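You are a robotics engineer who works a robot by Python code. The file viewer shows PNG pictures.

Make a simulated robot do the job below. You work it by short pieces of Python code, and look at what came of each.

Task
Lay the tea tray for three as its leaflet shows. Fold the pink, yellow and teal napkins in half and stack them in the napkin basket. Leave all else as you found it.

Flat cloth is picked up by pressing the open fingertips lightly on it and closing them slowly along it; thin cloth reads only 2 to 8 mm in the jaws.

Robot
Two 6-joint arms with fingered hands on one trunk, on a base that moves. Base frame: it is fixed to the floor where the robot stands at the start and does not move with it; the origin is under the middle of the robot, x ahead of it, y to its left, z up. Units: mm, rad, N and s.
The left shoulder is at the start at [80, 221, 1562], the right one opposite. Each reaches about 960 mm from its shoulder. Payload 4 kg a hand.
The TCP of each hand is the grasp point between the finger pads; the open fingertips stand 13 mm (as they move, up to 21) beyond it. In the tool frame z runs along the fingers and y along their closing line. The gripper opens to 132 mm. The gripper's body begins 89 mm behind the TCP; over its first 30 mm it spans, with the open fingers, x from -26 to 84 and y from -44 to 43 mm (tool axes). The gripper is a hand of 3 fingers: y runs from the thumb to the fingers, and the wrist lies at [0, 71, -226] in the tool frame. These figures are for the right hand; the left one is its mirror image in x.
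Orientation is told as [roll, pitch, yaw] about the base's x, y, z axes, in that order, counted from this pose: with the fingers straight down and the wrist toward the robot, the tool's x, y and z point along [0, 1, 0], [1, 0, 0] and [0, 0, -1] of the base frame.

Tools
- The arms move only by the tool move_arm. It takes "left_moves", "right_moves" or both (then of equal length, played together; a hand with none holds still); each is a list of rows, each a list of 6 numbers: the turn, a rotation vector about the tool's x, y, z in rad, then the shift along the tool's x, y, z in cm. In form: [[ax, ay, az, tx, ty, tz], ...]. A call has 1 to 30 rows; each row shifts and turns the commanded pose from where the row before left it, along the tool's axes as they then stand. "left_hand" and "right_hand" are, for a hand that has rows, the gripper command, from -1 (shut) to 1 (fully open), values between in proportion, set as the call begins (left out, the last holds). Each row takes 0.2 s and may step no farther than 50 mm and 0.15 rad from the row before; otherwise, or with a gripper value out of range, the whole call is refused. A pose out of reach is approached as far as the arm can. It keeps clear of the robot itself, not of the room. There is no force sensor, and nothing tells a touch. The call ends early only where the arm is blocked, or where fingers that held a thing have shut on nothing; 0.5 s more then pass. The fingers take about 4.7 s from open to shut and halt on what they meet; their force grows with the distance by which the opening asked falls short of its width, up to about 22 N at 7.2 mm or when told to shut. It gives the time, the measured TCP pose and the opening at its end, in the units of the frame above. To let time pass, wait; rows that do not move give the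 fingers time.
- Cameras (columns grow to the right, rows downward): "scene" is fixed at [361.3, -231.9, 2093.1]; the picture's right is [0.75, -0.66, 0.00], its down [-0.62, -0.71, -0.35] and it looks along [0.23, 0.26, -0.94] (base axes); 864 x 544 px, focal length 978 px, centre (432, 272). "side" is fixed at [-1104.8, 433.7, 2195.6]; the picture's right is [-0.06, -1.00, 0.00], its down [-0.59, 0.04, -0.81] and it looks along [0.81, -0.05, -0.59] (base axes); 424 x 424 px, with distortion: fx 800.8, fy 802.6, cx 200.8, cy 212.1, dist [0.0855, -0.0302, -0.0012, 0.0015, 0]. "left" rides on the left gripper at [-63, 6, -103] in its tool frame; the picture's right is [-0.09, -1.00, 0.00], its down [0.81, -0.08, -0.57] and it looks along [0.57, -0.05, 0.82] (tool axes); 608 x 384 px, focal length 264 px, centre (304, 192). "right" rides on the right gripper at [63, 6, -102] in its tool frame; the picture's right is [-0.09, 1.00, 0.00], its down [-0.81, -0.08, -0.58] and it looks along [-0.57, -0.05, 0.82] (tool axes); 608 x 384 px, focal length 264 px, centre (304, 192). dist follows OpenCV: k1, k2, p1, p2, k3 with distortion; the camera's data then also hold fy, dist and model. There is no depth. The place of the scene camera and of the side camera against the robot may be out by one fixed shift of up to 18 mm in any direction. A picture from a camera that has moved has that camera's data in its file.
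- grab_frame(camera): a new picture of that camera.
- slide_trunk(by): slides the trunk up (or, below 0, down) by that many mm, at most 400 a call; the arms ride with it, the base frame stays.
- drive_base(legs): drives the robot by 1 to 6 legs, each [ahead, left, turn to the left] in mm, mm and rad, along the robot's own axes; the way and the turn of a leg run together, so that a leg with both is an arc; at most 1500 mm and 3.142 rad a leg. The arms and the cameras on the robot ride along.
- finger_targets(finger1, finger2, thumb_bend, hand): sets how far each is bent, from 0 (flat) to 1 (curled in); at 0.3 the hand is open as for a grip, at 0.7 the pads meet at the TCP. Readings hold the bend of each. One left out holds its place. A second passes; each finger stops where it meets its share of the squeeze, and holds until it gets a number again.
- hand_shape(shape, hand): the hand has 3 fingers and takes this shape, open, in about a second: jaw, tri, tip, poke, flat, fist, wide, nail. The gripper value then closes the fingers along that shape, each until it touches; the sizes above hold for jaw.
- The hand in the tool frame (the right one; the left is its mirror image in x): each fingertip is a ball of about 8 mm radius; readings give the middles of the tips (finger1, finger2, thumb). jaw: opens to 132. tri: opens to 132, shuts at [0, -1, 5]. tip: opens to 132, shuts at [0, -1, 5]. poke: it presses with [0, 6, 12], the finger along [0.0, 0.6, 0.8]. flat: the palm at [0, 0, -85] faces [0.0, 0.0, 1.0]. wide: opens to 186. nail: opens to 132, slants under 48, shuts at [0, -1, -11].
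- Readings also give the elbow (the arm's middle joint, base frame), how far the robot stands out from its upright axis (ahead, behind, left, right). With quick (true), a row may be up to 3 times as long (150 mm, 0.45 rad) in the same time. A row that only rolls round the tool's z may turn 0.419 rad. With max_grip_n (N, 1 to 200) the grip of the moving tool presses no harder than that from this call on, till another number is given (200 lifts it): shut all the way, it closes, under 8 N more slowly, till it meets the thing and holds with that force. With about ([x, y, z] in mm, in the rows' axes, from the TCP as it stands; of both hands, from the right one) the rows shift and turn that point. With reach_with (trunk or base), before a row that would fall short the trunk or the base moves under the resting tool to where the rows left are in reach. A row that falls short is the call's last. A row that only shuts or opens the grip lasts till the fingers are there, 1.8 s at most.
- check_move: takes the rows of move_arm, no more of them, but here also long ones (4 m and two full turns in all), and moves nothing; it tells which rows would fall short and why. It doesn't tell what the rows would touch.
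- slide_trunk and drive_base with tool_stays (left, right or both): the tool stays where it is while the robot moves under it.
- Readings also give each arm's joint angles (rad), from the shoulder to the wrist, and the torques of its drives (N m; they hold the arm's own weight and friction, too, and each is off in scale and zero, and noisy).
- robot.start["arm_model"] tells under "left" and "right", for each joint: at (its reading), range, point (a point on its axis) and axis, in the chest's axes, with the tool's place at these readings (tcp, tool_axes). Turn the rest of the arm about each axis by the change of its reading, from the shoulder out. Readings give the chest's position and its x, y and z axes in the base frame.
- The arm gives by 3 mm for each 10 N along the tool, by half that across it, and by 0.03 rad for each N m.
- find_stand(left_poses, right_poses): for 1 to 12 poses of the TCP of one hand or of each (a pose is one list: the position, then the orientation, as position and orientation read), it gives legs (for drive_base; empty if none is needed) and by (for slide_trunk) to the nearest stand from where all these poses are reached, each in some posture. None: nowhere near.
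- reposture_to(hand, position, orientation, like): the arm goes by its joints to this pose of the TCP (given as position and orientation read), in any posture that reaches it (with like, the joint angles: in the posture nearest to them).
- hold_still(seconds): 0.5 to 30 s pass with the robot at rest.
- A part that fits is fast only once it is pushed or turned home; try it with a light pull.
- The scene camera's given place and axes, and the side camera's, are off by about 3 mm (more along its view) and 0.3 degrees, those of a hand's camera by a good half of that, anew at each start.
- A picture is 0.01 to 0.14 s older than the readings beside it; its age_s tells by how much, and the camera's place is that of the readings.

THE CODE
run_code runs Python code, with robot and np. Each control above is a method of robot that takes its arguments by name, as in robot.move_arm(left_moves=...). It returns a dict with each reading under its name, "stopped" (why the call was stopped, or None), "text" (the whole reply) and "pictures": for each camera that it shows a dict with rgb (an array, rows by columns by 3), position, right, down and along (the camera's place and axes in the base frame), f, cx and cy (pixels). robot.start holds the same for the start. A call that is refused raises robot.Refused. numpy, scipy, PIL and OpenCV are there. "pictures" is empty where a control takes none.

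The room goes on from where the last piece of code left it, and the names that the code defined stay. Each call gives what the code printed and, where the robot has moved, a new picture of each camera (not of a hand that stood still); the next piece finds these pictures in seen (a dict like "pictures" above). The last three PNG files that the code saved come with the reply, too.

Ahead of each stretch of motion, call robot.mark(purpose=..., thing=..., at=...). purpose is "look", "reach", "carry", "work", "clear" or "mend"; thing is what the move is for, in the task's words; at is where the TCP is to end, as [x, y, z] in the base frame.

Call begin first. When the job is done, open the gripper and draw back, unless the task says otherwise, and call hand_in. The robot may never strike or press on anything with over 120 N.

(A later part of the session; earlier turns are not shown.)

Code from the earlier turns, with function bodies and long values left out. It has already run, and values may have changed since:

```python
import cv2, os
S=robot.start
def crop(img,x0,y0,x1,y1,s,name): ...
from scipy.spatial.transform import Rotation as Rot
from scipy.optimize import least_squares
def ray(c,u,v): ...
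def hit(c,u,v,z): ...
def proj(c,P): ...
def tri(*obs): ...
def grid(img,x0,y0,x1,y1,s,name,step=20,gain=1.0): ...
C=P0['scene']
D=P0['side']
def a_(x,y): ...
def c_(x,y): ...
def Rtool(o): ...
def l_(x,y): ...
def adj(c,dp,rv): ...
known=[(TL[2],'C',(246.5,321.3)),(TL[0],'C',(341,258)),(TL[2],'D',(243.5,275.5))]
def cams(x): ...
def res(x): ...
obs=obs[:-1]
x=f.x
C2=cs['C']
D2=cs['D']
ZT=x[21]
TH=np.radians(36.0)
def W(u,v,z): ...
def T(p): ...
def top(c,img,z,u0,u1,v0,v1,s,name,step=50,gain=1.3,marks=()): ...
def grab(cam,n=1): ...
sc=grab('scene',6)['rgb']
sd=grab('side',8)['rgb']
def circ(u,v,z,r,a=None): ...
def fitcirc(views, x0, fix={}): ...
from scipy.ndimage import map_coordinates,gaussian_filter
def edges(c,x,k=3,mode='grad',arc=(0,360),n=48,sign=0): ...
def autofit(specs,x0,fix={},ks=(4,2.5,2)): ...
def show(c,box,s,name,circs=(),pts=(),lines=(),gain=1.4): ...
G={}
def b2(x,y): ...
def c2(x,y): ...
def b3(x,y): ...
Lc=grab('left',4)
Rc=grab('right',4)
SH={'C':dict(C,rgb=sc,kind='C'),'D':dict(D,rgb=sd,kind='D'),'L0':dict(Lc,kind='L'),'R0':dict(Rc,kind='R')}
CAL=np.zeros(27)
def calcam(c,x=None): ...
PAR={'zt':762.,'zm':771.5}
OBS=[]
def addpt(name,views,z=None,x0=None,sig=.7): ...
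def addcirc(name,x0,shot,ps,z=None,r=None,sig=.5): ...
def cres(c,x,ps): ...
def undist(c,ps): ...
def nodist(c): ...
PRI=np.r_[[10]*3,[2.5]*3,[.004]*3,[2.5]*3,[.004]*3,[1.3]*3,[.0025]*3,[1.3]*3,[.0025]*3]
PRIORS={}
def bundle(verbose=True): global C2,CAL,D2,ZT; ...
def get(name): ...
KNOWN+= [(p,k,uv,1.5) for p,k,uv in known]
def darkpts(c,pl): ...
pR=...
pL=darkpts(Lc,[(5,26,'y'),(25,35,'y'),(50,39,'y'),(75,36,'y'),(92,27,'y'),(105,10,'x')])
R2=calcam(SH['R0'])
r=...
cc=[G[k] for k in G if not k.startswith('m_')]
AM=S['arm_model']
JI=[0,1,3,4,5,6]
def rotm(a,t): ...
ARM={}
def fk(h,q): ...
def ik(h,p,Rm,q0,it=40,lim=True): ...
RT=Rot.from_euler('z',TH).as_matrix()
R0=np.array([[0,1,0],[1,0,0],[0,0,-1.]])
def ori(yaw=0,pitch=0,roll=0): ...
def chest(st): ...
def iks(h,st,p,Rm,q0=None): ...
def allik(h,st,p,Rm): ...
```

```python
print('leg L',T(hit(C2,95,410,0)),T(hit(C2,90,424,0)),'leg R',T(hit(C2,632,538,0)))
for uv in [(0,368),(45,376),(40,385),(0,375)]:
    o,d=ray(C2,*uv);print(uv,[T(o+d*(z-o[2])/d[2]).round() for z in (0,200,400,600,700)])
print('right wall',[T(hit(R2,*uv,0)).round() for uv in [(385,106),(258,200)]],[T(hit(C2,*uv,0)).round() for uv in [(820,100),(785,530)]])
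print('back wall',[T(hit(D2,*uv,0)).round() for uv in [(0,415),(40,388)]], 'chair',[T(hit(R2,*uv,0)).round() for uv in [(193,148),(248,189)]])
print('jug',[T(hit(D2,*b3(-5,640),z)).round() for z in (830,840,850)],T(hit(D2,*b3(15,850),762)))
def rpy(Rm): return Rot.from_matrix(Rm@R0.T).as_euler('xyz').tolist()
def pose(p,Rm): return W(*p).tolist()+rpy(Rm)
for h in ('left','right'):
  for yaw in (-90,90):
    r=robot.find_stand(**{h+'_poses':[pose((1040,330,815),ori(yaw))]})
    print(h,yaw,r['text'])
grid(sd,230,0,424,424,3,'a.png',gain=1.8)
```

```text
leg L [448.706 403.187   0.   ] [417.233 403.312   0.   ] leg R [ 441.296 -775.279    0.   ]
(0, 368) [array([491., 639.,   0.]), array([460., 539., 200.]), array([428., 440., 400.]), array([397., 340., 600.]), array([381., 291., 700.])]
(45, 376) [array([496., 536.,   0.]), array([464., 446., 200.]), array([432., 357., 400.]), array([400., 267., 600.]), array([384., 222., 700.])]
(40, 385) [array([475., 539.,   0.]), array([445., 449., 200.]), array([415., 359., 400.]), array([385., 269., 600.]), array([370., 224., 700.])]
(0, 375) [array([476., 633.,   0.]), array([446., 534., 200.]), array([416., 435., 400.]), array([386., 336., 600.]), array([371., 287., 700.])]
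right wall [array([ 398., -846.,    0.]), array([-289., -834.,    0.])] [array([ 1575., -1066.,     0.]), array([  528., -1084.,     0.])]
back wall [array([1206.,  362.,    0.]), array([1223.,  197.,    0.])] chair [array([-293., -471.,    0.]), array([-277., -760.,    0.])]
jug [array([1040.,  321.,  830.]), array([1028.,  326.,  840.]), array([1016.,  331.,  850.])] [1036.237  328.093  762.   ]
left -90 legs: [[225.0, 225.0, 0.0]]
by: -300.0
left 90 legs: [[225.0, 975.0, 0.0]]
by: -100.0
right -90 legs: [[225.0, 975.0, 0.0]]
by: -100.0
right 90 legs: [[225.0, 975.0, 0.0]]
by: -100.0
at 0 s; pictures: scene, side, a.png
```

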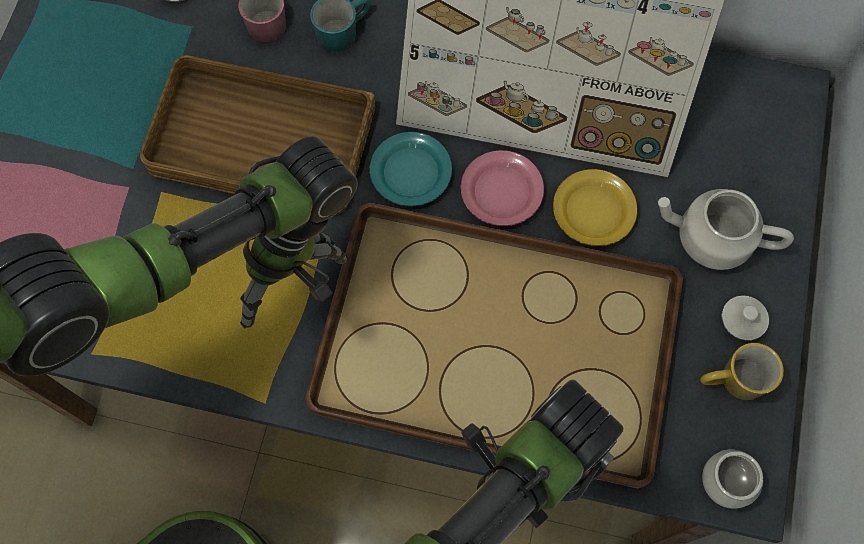

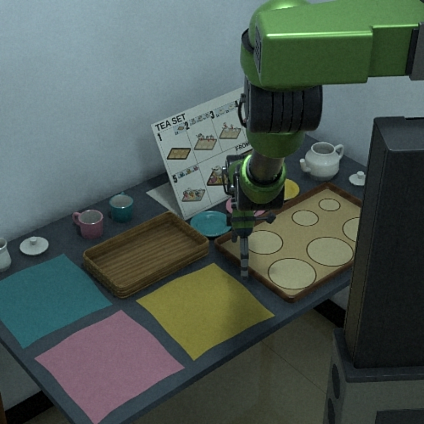

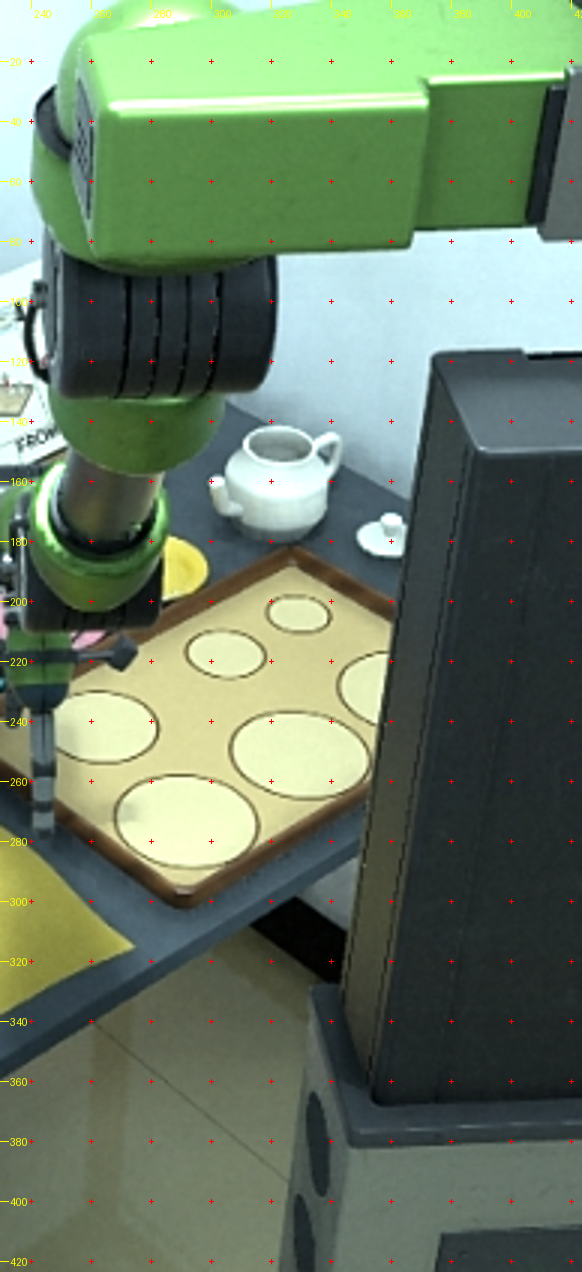

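```python
def onplane(c,uv,axis,val):
    o,d=ray(c,*uv);o,d=T(o),T(d);return (o+d*(val-o[axis])/d[axis]).round(1)
print('leaflet BL',T(hit(C2,397,124,760)),'BR',T(hit(C2,668,176,760)),'TL',onplane(D2,c_(513,47),1,-190))
print('basket rim',T(tri((C2,*a_(421,470)),(D2,*c_(412,612)))[0]),T(tri((C2,*a_(1118,280)),(D2,*c_(573,343)))[0]))
print('tray rim',T(tri((C2,*a_(935,1225)),(D2,*c_(988,640)))[0]))
print('spout',T(tri((C2,*b2(225,147)),(D2,*c2(856,213)))[0]),'handle',T(tri((C2,*b2(668,270)),(D2,*c2(1137,120)))[0]))
print('sugknob',T(tri((C2,*b2(527,533)),(D2,*c2(1264,300)))[0]))
def evalpath(h,st,wps,q0=None,n=6,verbose=False):
    # wps: (u,v,z,yaw,pitch,roll)
    wps=[np.r_[w,[0]*(6-len(w))].astype(float) for w in wps]
    if q0 is None:
        s=[o for o in allik(h,st,wps[0][:3],ori(*wps[0][3:])) if o[0][4]<0]
        if not s: return -9,None
        q0=s[0][0]
    q=q0;worst=9;c,Rc_=chest(st);log=[]
    for a,b in zip(wps[:-1],wps[1:]):
        for t in np.linspace(0,1,n):
            w=a+(b-a)*t;q,e,mar=iks(h,st,w[:3],ori(*w[3:]),q)
            mar[2]=min(mar[2],q[2]-.25)
            m=mar.min() if e<2e-3 else -1-e
            worst=min(worst,m)
        ps=fk(h,q)[2];log.append((w,q.round(2),round(float(m),2),T(c+Rc_@ps[2]).round(),T(c+Rc_@ps[4]).round()))
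    if verbose:
        for l in log: print('  ',*l)
    return round(float(worst),2),q
for st in [(300,-380,1562,0),(320,-400,1562,0),(300,-400,1562,10),(280,-420,1562,15),(260,-420,1562,25),(280,-420,1520,0),(280,-420,1520,10)]:
    print(st)
    print('  pot',[(y,evalpath('right',st,[(780,-680,900,y),(792,-692,808,y),(792,-692,860,y),(641,-297,860,y),(641,-297,815,y),(641,-297,915,y)])[0]) for y in(-45,-35,-20)])
    print('  sug',[(y,y2,evalpath('right',st,[(443,-756,870,y),(443,-756,795,y),(443,-756,850,y),(646,-472,850,y2),(646,-472,800,y2),(646,-472,900,y2)])[0]) for y,y2 in[(0,0),(0,-40),(30,30),(30,90),(60,90)]])
```

```text
leaflet BL [ 873.356 -191.985  760.   ] BR [ 878.737 -613.131  760.   ] TL [1021.7 -190.  1026.4]
basket rim [709.723 156.653 799.5  ] [ 894.232 -149.461  803.6  ]
tray rim [ 413.402 -181.445  775.6  ]
spout [ 791.694 -599.55   845.9  ] handle [ 790.239 -785.633  821.2  ]
sugknob [ 676.998 -749.588  793.8  ]
(300, -380, 1562, 0)
  pot [(-45, -0.03), (-35, -0.07), (-20, -29.65)]
  sug [(0, 0, -0.14), (0, -40, -0.0), (30, 30, -0.19), (30, 90, 0.09), (60, 90, 0.09)]
(320, -400, 1562, 0)
  pot [(-45, -0.05), (-35, -0.09), (-20, -0.13)]
  sug [(0, 0, -0.12), (0, -40, 0.02), (30, 30, -0.2), (30, 90, 0.05), (60, 90, 0.05)]
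(300, -400, 1562, 10)
  pot [(-45, -0.07), (-35, -0.11), (-20, -0.15)]
  sug [(0, 0, -0.13), (0, -40, 0.03), (30, 30, -0.2), (30, 90, 0.05), (60, 90, 0.05)]
(280, -420, 1562, 15)
  pot [(-45, -0.07), (-35, -0.11), (-20, -0.15)]
  sug [(0, 0, -0.12), (0, -40, 0.03), (30, 30, -0.2), (30, 90, 0.04), (60, 90, 0.04)]
(260, -420, 1562, 25)
  pot [(-45, -0.09), (-35, -0.13), (-20, -0.15)]
  sug [(0, 0, -0.14), (0, -40, 0.03), (30, 30, -0.2), (30, 90, 0.07), (60, 90, 0.07)]
(280, -420, 1520, 0)
  pot [(-45, -0.11), (-35, -0.16), (-20, -0.21)]
  sug [(0, 0, -0.23), (0, -40, -0.12), (30, 30, -0.31), (30, 90, -0.04), (60, 90, -0.04)]
(280, -420, 1520, 10)
  pot [(-45, -0.16), (-35, -0.21), (-20, -0.26)]
  sug [(0, 0, -0.24), (0, -40, -0.1), (30, 30, -0.32), (30, 90, -0.06), (60, 90, -0.06)]
at 0 s; pictures: none, as the robot has not moved
```

```python
for st in [(180,-400,1480,0),(200,-400,1500,0),(220,-400,1520,0),(250,-400,1562,0),(270,-400,1562,0),(150,-400,1450,0),(120,-400,1400,0),(200,-400,1562,20),(230,-400,1562,10)]:
    print(st)
    print('  pot',[(y,evalpath('right',st,[(760,-670,930,y),(792,-692,900,y),(792,-692,808,y),(792,-692,860,y),(641,-297,860,y),(641,-297,815,y),(641,-297,915,y)])[0]) for y in(140,150)])
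    print('  sug',[(y,y2,evalpath('right',st,[(641,-297,915,140),(443,-756,870,y),(443,-756,795,y),(443,-756,850,y),(646,-472,850,y2),(646,-472,800,y2),(646,-472,900,y2)])[0]) for y,y2 in[(60,110),(80,120),(90,130)]])
evalpath('right',(250,-400,1562,0),[(760,-670,930,140),(792,-692,808,140),(641,-297,915,140),(443,-756,795,70),(646,-472,800,110)],verbose=True)
```

```text
(180, -400, 1480, 0)
  pot [(140, 0.35), (150, 0.38)]
  sug [(60, 110, 0.09), (80, 120, 0.18), (90, 130, 0.23)]
(200, -400, 1500, 0)
  pot [(140, 0.37), (150, 0.39)]
  sug [(60, 110, 0.12), (80, 120, 0.21), (90, 130, 0.25)]
(220, -400, 1520, 0)
  pot [(140, 0.38), (150, 0.4)]
  sug [(60, 110, 0.14), (80, 120, 0.23), (90, 130, 0.27)]
(250, -400, 1562, 0)
  pot [(140, 0.43), (150, 0.44)]
  sug [(60, 110, 0.21), (80, 120, 0.28), (90, 130, 0.33)]
(270, -400, 1562, 0)
  pot [(140, 0.4), (150, 0.43)]
  sug [(60, 110, 0.18), (80, 120, 0.26), (90, 130, 0.3)]
(150, -400, 1450, 0)
  pot [(140, 0.34), (150, 0.36)]
  sug [(60, 110, 0.04), (80, 120, 0.15), (90, 130, 0.2)]
(120, -400, 1400, 0)
  pot [(140, 0.28), (150, 0.33)]
  sug [(60, 110, -0.05), (80, 120, 0.07), (90, 130, 0.12)]
(200, -400, 1562, 20)
  pot [(140, 0.41), (150, 0.3)]
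  sug [(60, 110, 0.26), (80, 120, 0.34), (90, 130, 0.36)]
(230, -400, 1562, 10)
  pot [(140, 0.41), (150, 0.38)]
  sug [(60, 110, 0.22), (80, 120, 0.29), (90, 130, 0.33)]
   [ 792. -692.  808.  140.    0.    0.] [ 0.06  0.19  0.98 -0.65 -0.69 -2.1 ] 0.73 [ 438. -628. 1201.] [ 738. -647. 1034.]
   [ 641. -297.  915.  140.    0.    0.] [-0.97  0.2   1.3  -0.69 -1.58 -1.45] 0.43 [ 394. -530. 1202.] [ 587. -252. 1141.]
   [ 443. -756.  795.   70.    0.    0.] [ 0.47 -0.47  1.56 -0.78 -1.14 -1.34] 0.68 [ 211. -560. 1210.] [ 467. -690. 1021.]
   [ 646. -472.  800.  110.    0.    0.] [-0.64  0.06  1.12 -0.67 -1.45 -1.11] 0.56 [ 379. -586. 1190.] [ 622. -406. 1026.]
at 0 s; pictures: none, as the robot has not moved
```

```python
ST=dict(S)
def upd(r):
    ST.update({k:v for k,v in r.items() if k not in('pictures',)});return r
def cur(h): return T(ST[h+'_position']),Rtool(ST[h+'_orientation'])
def ypr(Rm,near=0):
    M=RT.T@Rm@R0.T   # = Ry(-pitch) Rx(roll) Rz(yaw)
    a=Rot.from_matrix(M).as_euler('zxy',degrees=True)
    y=(a[0]-near+180)%360-180+near
    return np.array([y,-a[2],a[1]])
YAW={'left':-36.,'right':-36.}
def now(h):
    p,Rm=cur(h);a=ypr(Rm,YAW[h]);YAW[h]=a[0];return np.r_[p,a]
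def stand():
    x,y,hd=ST['robot x, y, heading'];p=T([x,y,0]);return (p[0],p[1],ST['chest position'][2],np.degrees(hd-TH))
def status():
    print('t',ST['time'],'stopped:',ST['stopped'],'stand',np.round(stand(),1))
    for h in('left','right'): print(' ',h,now(h).round(1),'w',ST[h+'_gripper_width'],'q',np.array(ST[h+'_joint angles'])[JI].round(2))
def curve(w0,wps,blend):
    P=[np.array(w0,float)]+[np.r_[w,[0]*(6-len(w))].astype(float) for w in wps]
    sc_=np.array([1,1,1,5.8,5.8,5.8]);L=[np.linalg.norm((b-a)*sc_)+1e-9 for a,b in zip(P[:-1],P[1:])]
    bl=[blend]*len(P) if np.isscalar(blend) else [0]+list(blend)+[0]
    pts=[P[0]]
    for i in range(1,len(P)-1):
        fa=min(bl[i]/(np.linalg.norm((P[i]-P[i-1])[:3])+1e-6),.5 if i>1 else .9);fb=min(bl[i]/(np.linalg.norm((P[i+1]-P[i])[:3])+1e-6),.5 if i<len(P)-2 else .9)
        A=P[i]+(P[i-1]-P[i])*fa;B=P[i]+(P[i+1]-P[i])*fb
        pts+=list(np.linspace(pts[-1],A,60)[1:])
        for t in np.linspace(0,1,40)[1:]: pts.append((1-t)**2*A+2*t*(1-t)*P[i]+t*t*B)
    pts+=list(np.linspace(pts[-1],P[-1],60)[1:])
    return np.array(pts)
def timing(pts,vmax,wmax,v0,v1,acc):
    d=np.diff(pts,axis=0);ds=np.maximum(np.linalg.norm(d[:,:3],axis=1),np.radians(np.linalg.norm(d[:,3:],axis=1))/wmax*vmax)+1e-9
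    s=np.r_[0,np.cumsum(ds)];sm=(s[1:]+s[:-1])/2
    vv=np.minimum(vmax,np.minimum(np.sqrt(v0**2+2*acc*sm),np.sqrt(v1**2+2*acc*(s[-1]-sm))))
    return np.r_[0,np.cumsum(ds/vv)]
def torows(w0,ws,Rstart=None):
    p=W(*w0[:3]);Rm=ori(*w0[3:]);rows=[]
    for w in ws:
        p2=W(*w[:3]);R2=ori(*w[3:])
        rows.append(np.r_[Rot.from_matrix(Rm.T@R2).as_rotvec(),Rm.T@(p2-p)/10].tolist());p,Rm=p2,R2
    return rows
def plan(left=None,right=None,blend=40,vmax=46,wmax=.14,v0=6,v1=4,acc=12,nmin=1,start=None):
    pl={};n=nmin
    for h,wps in(('left',left),('right',right)):
        if wps is None: continue
        w0=now(h) if not start or h not in start else np.array(start[h],float)
        pts=curve(w0,wps,blend);t=timing(pts,vmax,wmax,v0,v1,acc);pl[h]=(w0,pts,t);n=max(n,int(np.ceil(t[-1])))
    out={}
    for h,(w0,pts,t) in pl.items():
        tt=np.linspace(0,t[-1],n+1)[1:];ws=np.stack([np.interp(tt,t,pts[:,j]) for j in range(6)],1)
        out[h]=dict(w0=w0,ws=ws,rows=torows(w0,ws))
    return out
def simulate(pl,st=None):
    for h,d in pl.items():
        q=np.array(ST[h+'_joint angles'])[JI];ms=[];dq=0
        for w in d['ws']:
            q2,e,mar=iks(h,st or stand(),w[:3],ori(*w[3:]),q);dq=max(dq,np.abs(q2-q).max());q=q2;mar[2]=min(mar[2],q[2]-.2);ms.append(round(float(mar.min()),2) if e<2e-3 else -9)
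        print(h,len(ms),'rows; margins',ms,'max dq %.2f'%dq,'q end',q.round(2))
def check(pl):
    simulate(pl);r=robot.check_move(**{h+'_moves':d['rows'][:30] for h,d in pl.items()});print(r['text'])
def gv(mm,full=132): return float(np.clip(2*mm/full-1,-1,1))
PIC={}
def run(pl,lw=None,rw=None,full=132,quiet=False,**kw):
    n=len(next(iter(pl.values()))['rows']);k=int(np.ceil(n/30));m=int(np.ceil(n/k))
    for i in range(0,n,m):
        a={h+'_moves':d['rows'][i:i+m] for h,d in pl.items()}
        if lw is not None: a['left_hand']=gv(lw,full)
        if rw is not None: a['right_hand']=gv(rw,full)
        r=upd(robot.move_arm(**a,**kw));PIC.update(r['pictures'])
        if r['stopped']: print(r['text']);break
    for h,d in pl.items(): YAW[h]=d['ws'][-1][3]
    if not quiet: status()
    return r
def mark(purpose,thing,p): robot.mark(purpose=purpose,thing=thing,at=[round(float(a),1) for a in W(*p[:3])])
def drive(u,v,hd,**kw):
    s=stand();a=np.radians(s[3]);d=np.array([u-s[0],v-s[1]]);th=np.radians(hd-s[3])
    b=a+th/2;k=1 if abs(th)<1e-6 else th/2/np.sin(th/2)
    leg=[float(k*(d[0]*np.cos(b)+d[1]*np.sin(b))),float(k*(-d[0]*np.sin(b)+d[1]*np.cos(b))),float(th)]
    for h in YAW: YAW[h]+=hd-s[3]
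    r=upd(robot.drive_base(legs=[leg],**kw));print(leg);status();return r
def rel(a,l,z,yaw,pitch=0,roll=0):
    s=stand();b=np.radians(s[3]);return (s[0]+a*np.cos(b)-l*np.sin(b),s[1]+a*np.sin(b)+l*np.cos(b),z,yaw+s[3],pitch,roll)
status()
pl=plan(left=[rel(500,330,870,-45),rel(470,470,940,-90)],right=[rel(535,-220,880,50),rel(528,-305,930,140)],blend=200)
check(pl)
```

```text
t 0.0 stopped: None stand [  -3.3   -1.  1562.2  -36.2]
  left [ 552.6 -127.3  862.6  -35.9   -0.1    0.1] w 132.0 q [ 0.    0.46  0.75  0.   -1.92  0.  ]
  right [ 328.3 -461.4  897.3  -36.    -0.2    0.1] w 132.0 q [-0.08  0.47  0.85  0.06 -2.02  0.08]
left 21 rows; margins [0.11, 0.11, 0.1, 0.1, 0.1, 0.1, 0.12, 0.13, 0.16, 0.19, 0.23, 0.28, 0.33, 0.39, 0.45, 0.51, 0.57, 0.62, 0.66, 0.68, 0.69] max dq 0.12 q end [ 0.43  0.13  1.47 -0.65 -1.32 -1.92]
right 21 rows; margins [0.01, 0.02, 0.02, 0.04, 0.06, 0.08, 0.11, 0.15, 0.2, 0.26, 0.32, 0.39, 0.47, 0.55, 0.64, 0.72, 0.81, 0.84, 0.71, 0.62, 0.58] max dq 0.16 q end [ 0.1   0.04  1.54 -0.44 -1.02 -2.42]
every row is in reach
left fingertips at the last pose, as now bent (base frame): [[456.0, 391.0, 936.0], [480.0, 391.0, 936.0], [469.0, 540.0, 937.0]]
right fingertips at the last pose, as now bent (base frame): [[459.0, -271.0, 926.0], [475.0, -253.0, 926.0], [580.0, -358.0, 927.0]]
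at 0 s; pictures: scene, side
```

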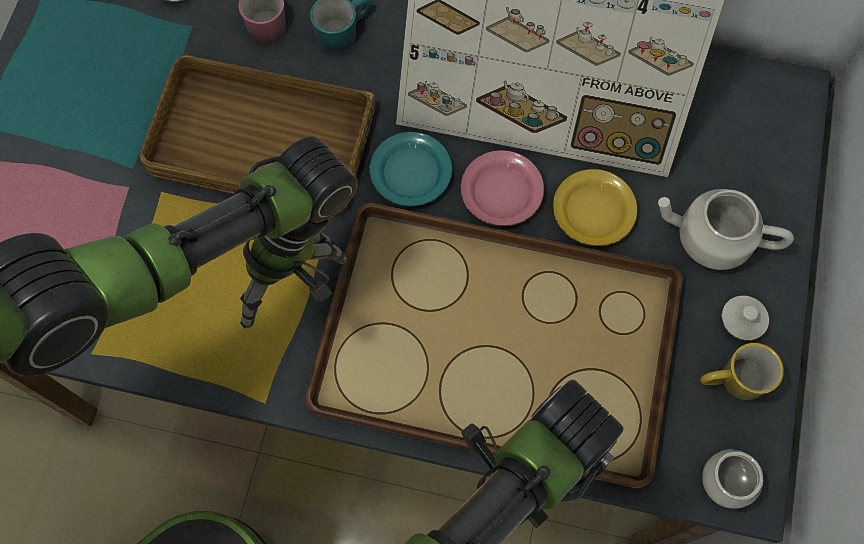

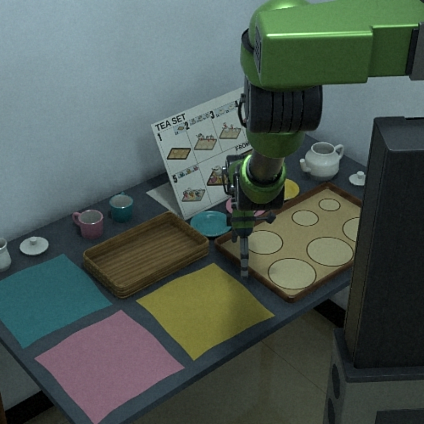

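```python
mark('reach','teapot',(792,-692,808))
r=run(pl)
SH['L1']=dict(PIC['left'],kind='L');SH['R1']=dict(PIC['right'],kind='R');SH['C1']=dict(PIC['scene'],kind='C')
```

```text
t 5.6 stopped: None stand [  -3.3   -1.  1562.2  -36.2]
  left [ 652.1  101.   941.4 -126.2   -0.    -0.2] w 132.0 q [ 0.42  0.11  1.5  -0.64 -1.33 -1.93]
  right [ 241.6 -558.2  930.7  103.7    0.    -0.1] w 132.0 q [ 0.11  0.02  1.57 -0.44 -1.02 -2.43]
Traceback (most recent call last):
  File "code16", line 4, in <module>
    SH['L1']=dict(PIC['left'],kind='L');SH['R1']=dict(PIC['right'],kind='R');SH['C1']=dict(PIC['scene'],kind='C')
                  ~~~^^^^^^^^
KeyError: 'left'
at 6 s; pictures: scene, right, left, side
```

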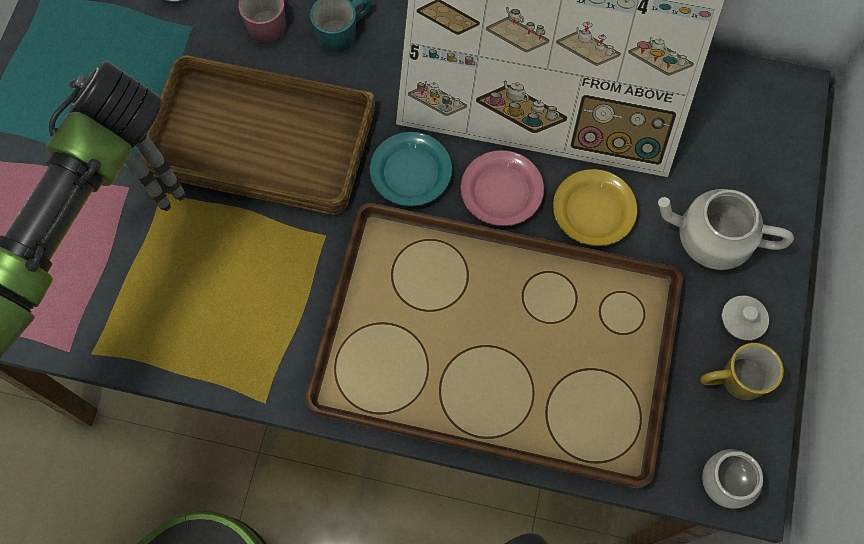

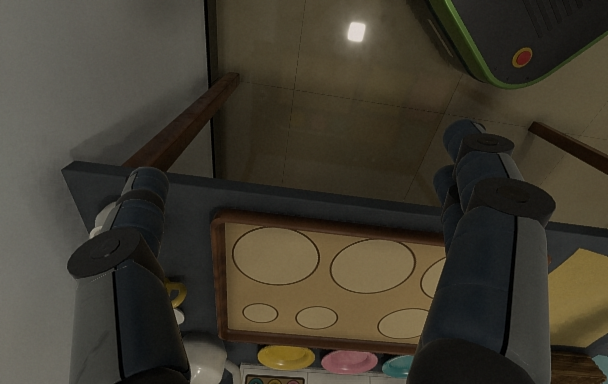

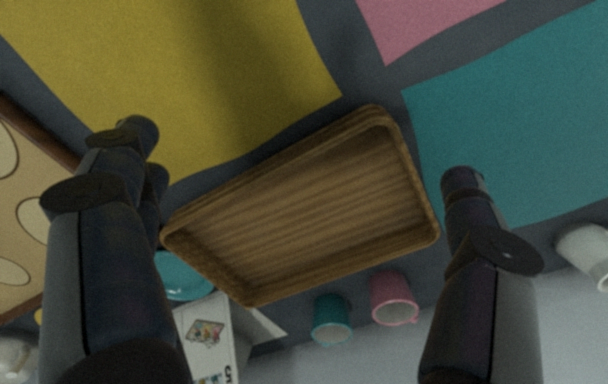

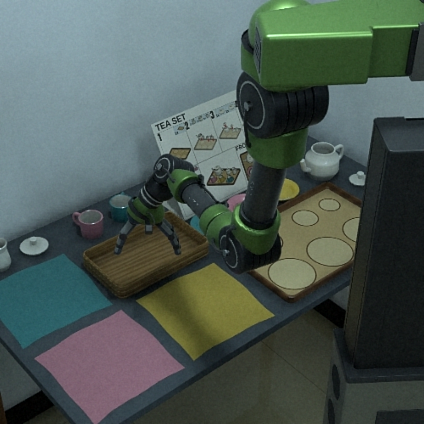

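```python
def shot(name,cam,n=3):
    SH[name]=dict(grab(cam,n),kind={'left':'L','right':'R','scene':'C','side':'D'}[cam]);return calcam(SH[name])
L1=shot('L1','left',4);R1=shot('R1','right',4);C1=shot('C1','scene',4)
def cx_(k): return (PAR[k+'.u'],PAR[k+'.v'],PAR['zm'],PAR.get(k+'.r',PAR['rs']))
for k in['m_3','m_2','m_jug','m_sug']:
    addcirc(k,cx_(k),'R1',edges(R1,cx_(k),2.5,mode='dark'),z='zm',r='rs' if k[2].isdigit() else None,sig=.3)
def corner(c,uv,w=4):
    g=cv2.cvtColor(c['rgb'],cv2.COLOR_RGB2GRAY)
    return cv2.cornerSubPix(g,np.float32([[uv]]),(w,w),(-1,-1),(3,30,.01))[0,0]
show(L1,(0,0,608,384),2.5,'a.png',pts=[(PAR['n%d.u'%i],PAR['n%d.v'%i],ZT) for i in range(7)],circs=[G['cupT'],G['cupP'],G['sauT']],gain=1.7)
show(R1,(0,100,608,384),2.5,'b.png',circs=[cx_(k) for k in ['m_3','m_2','m_jug','m_sug']]+[G['sauY'],G['sauP']],gain=2)
grid(L1['rgb'],500,190,608,320,8,'c.png',step=10,gain=1.7)
```

```text
at 6 s; pictures: a.png, b.png, c.png
```

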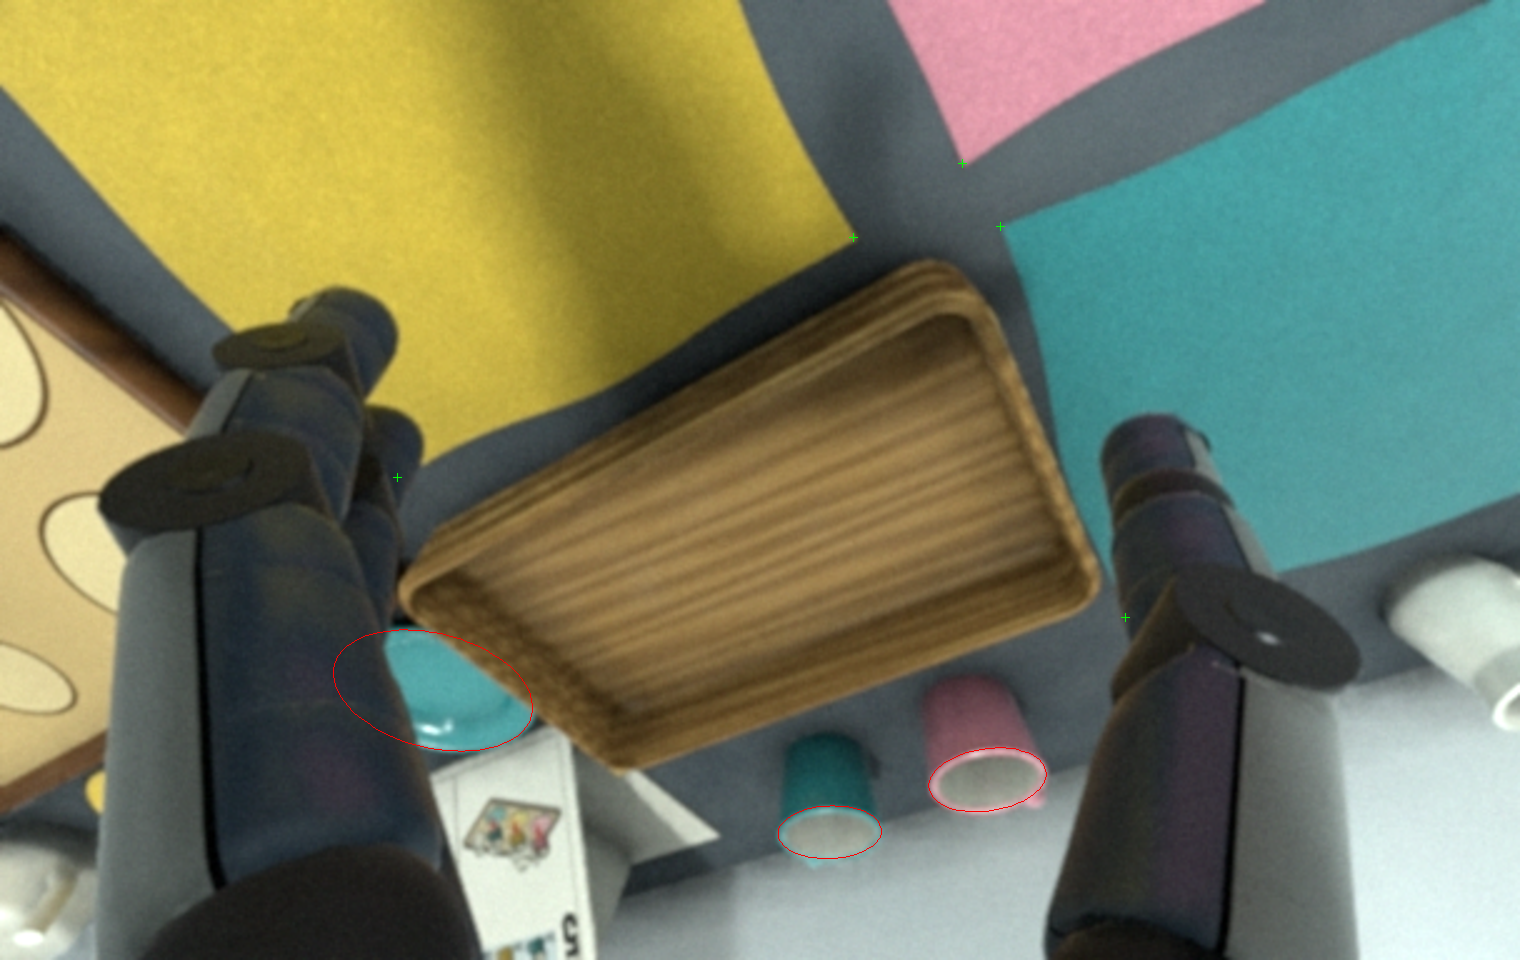

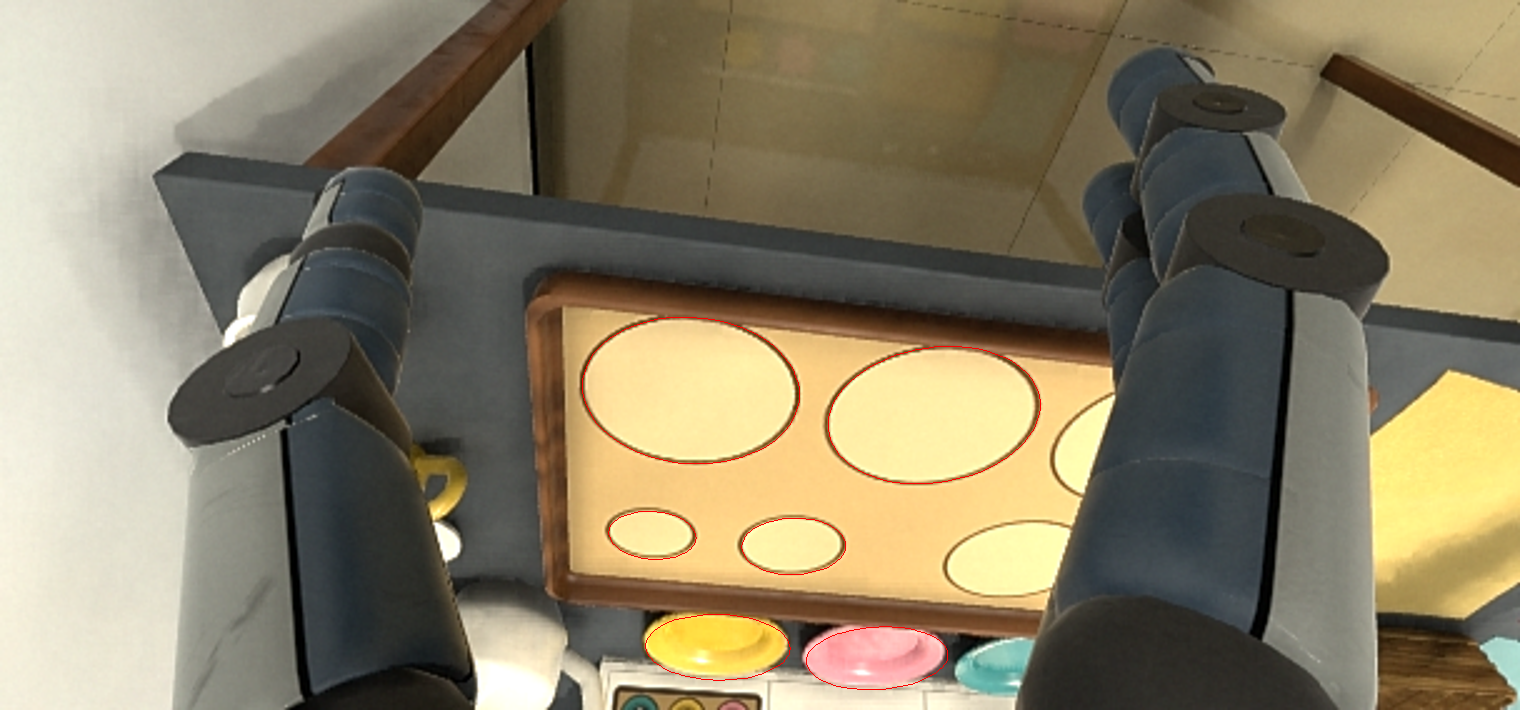

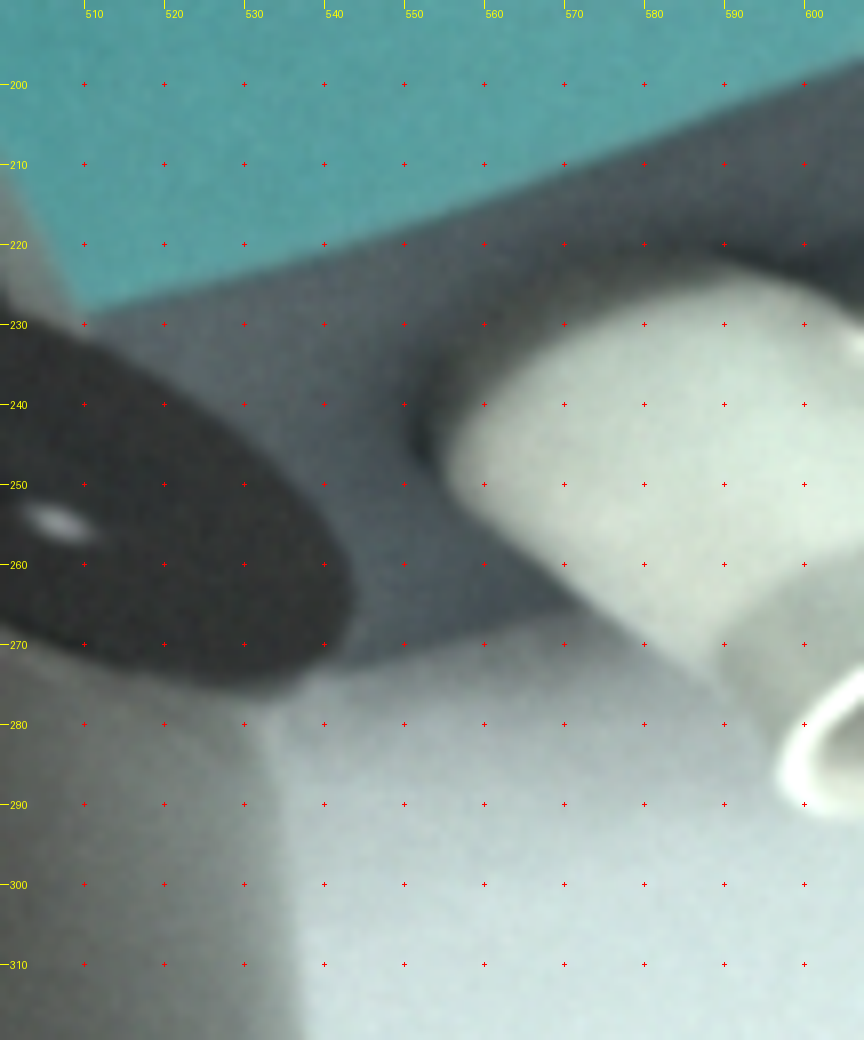

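```python
q_=lambda x,y:(x/2.5-.5,y/2.5-.5)
addpt('n2',{'L1':q_(856,239)},z='zt');addpt('n3',{'L1':q_(964,166)},z='zt');addpt('n4',{'L1':q_(1001,227)},z='zt')
addpt('n0',{'R1':(1449/2.5-.5,100+370/2.5-.5)},z='zt')
bundle()
for k in G:
    if k.startswith('m_'): print(k,get(k))
print('pot',autofit([(C2,{}),(D2,{})],G['potrim'],ks=(2,1.5)))
mark('reach','teapot',(778,-708,930))
drive(250,-400,0);
```

```text
cost 26.4 n 771 cal [ 7.792  0.526  4.075  0.373 -0.325  0.293 -0.005 -0.    -0.001  0.061  0.358 -0.046  0.     0.003 -0.001 -0.357 -0.127  0.302 -0.001 -0.001  0.002
  2.198 -0.756 -2.454 -0.001  0.001 -0.003] 
zt 759.9±1.3 zm 766.4±1.2
m_pot {'u': 641.4, 'v': -296.8, 'r': 55.0}
m_sug {'u': 646.2, 'v': -472.2, 'r': 38.9}
m_jug {'u': 646.1, 'v': -577.5, 'r': 31.9}
m_1 {'u': 491.1, 'v': -261.6}
m_2 {'u': 491.1, 'v': -411.9}
m_3 {'u': 490.9, 'v': -562.3}
pot (array([ 792.1, -692.8,  854.3,   35.9]), 0.52, [40, 46])
[370.9845551818889, -305.4891724584781, 0.6323185307179586]
t 9.4 stopped: None stand [ 259.4 -398.7 1562.2    2.2]
  left [706.8  87.  941.2 -87.8   0.1  -0.2] w 132.0 q [ 0.42  0.11  1.49 -0.64 -1.33 -1.93]
  right [ 794.  -685.   931.2  142.1    0.1   -0.1] w 132.0 q [ 0.11  0.02  1.57 -0.43 -1.02 -2.43]
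at 9 s; pictures: scene, right, left, side
```

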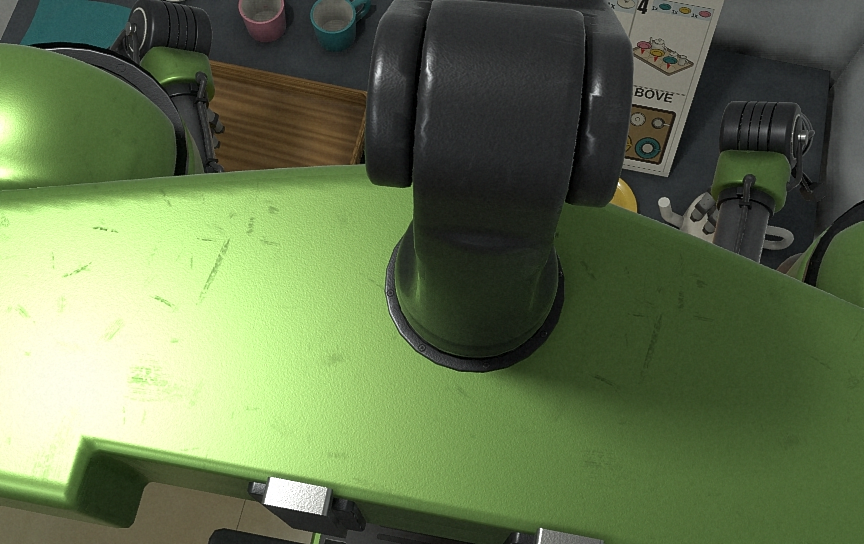

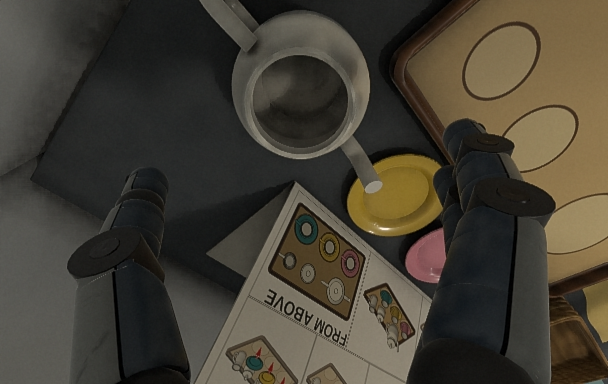

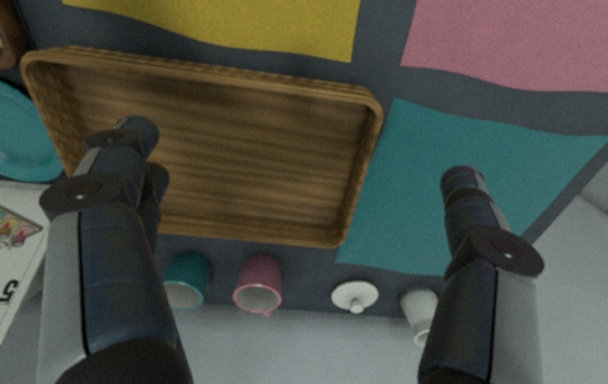

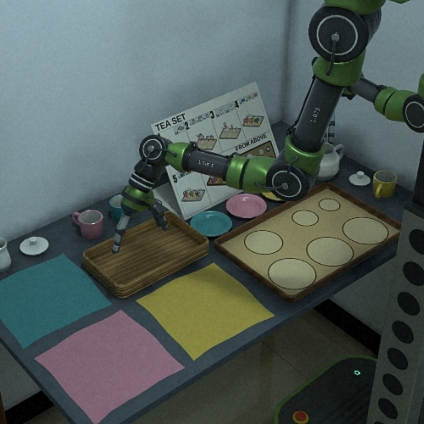

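```python
R2=shot('R2','right',5);L2=shot('L2','left',4);D3=shot('D3','side',6)
pr=(792.1,-692.8,854.3,36)
show(R2,(150,0,608,300),3.3,'a.png',circs=[pr,(792.1,-692.8,820,55),(792.1,-692.8,790,56),cx_('m_jug'),cx_('m_sug'),G['sauY']],pts=[(791.7,-599.6,846)],gain=2.2)
show(L2,(0,0,608,384),2.5,'b.png',pts=[(PAR['n%d.u'%i],PAR['n%d.v'%i],ZT) for i in range(7)],circs=[G['cupT'],G['cupP'],G['sauT'],G['plid']],gain=1.7)
grid(D3['rgb'],140,70,300,230,7,'c.png',gain=1.5)
```

```text
at 9 s; pictures: a.png, b.png, c.png
```

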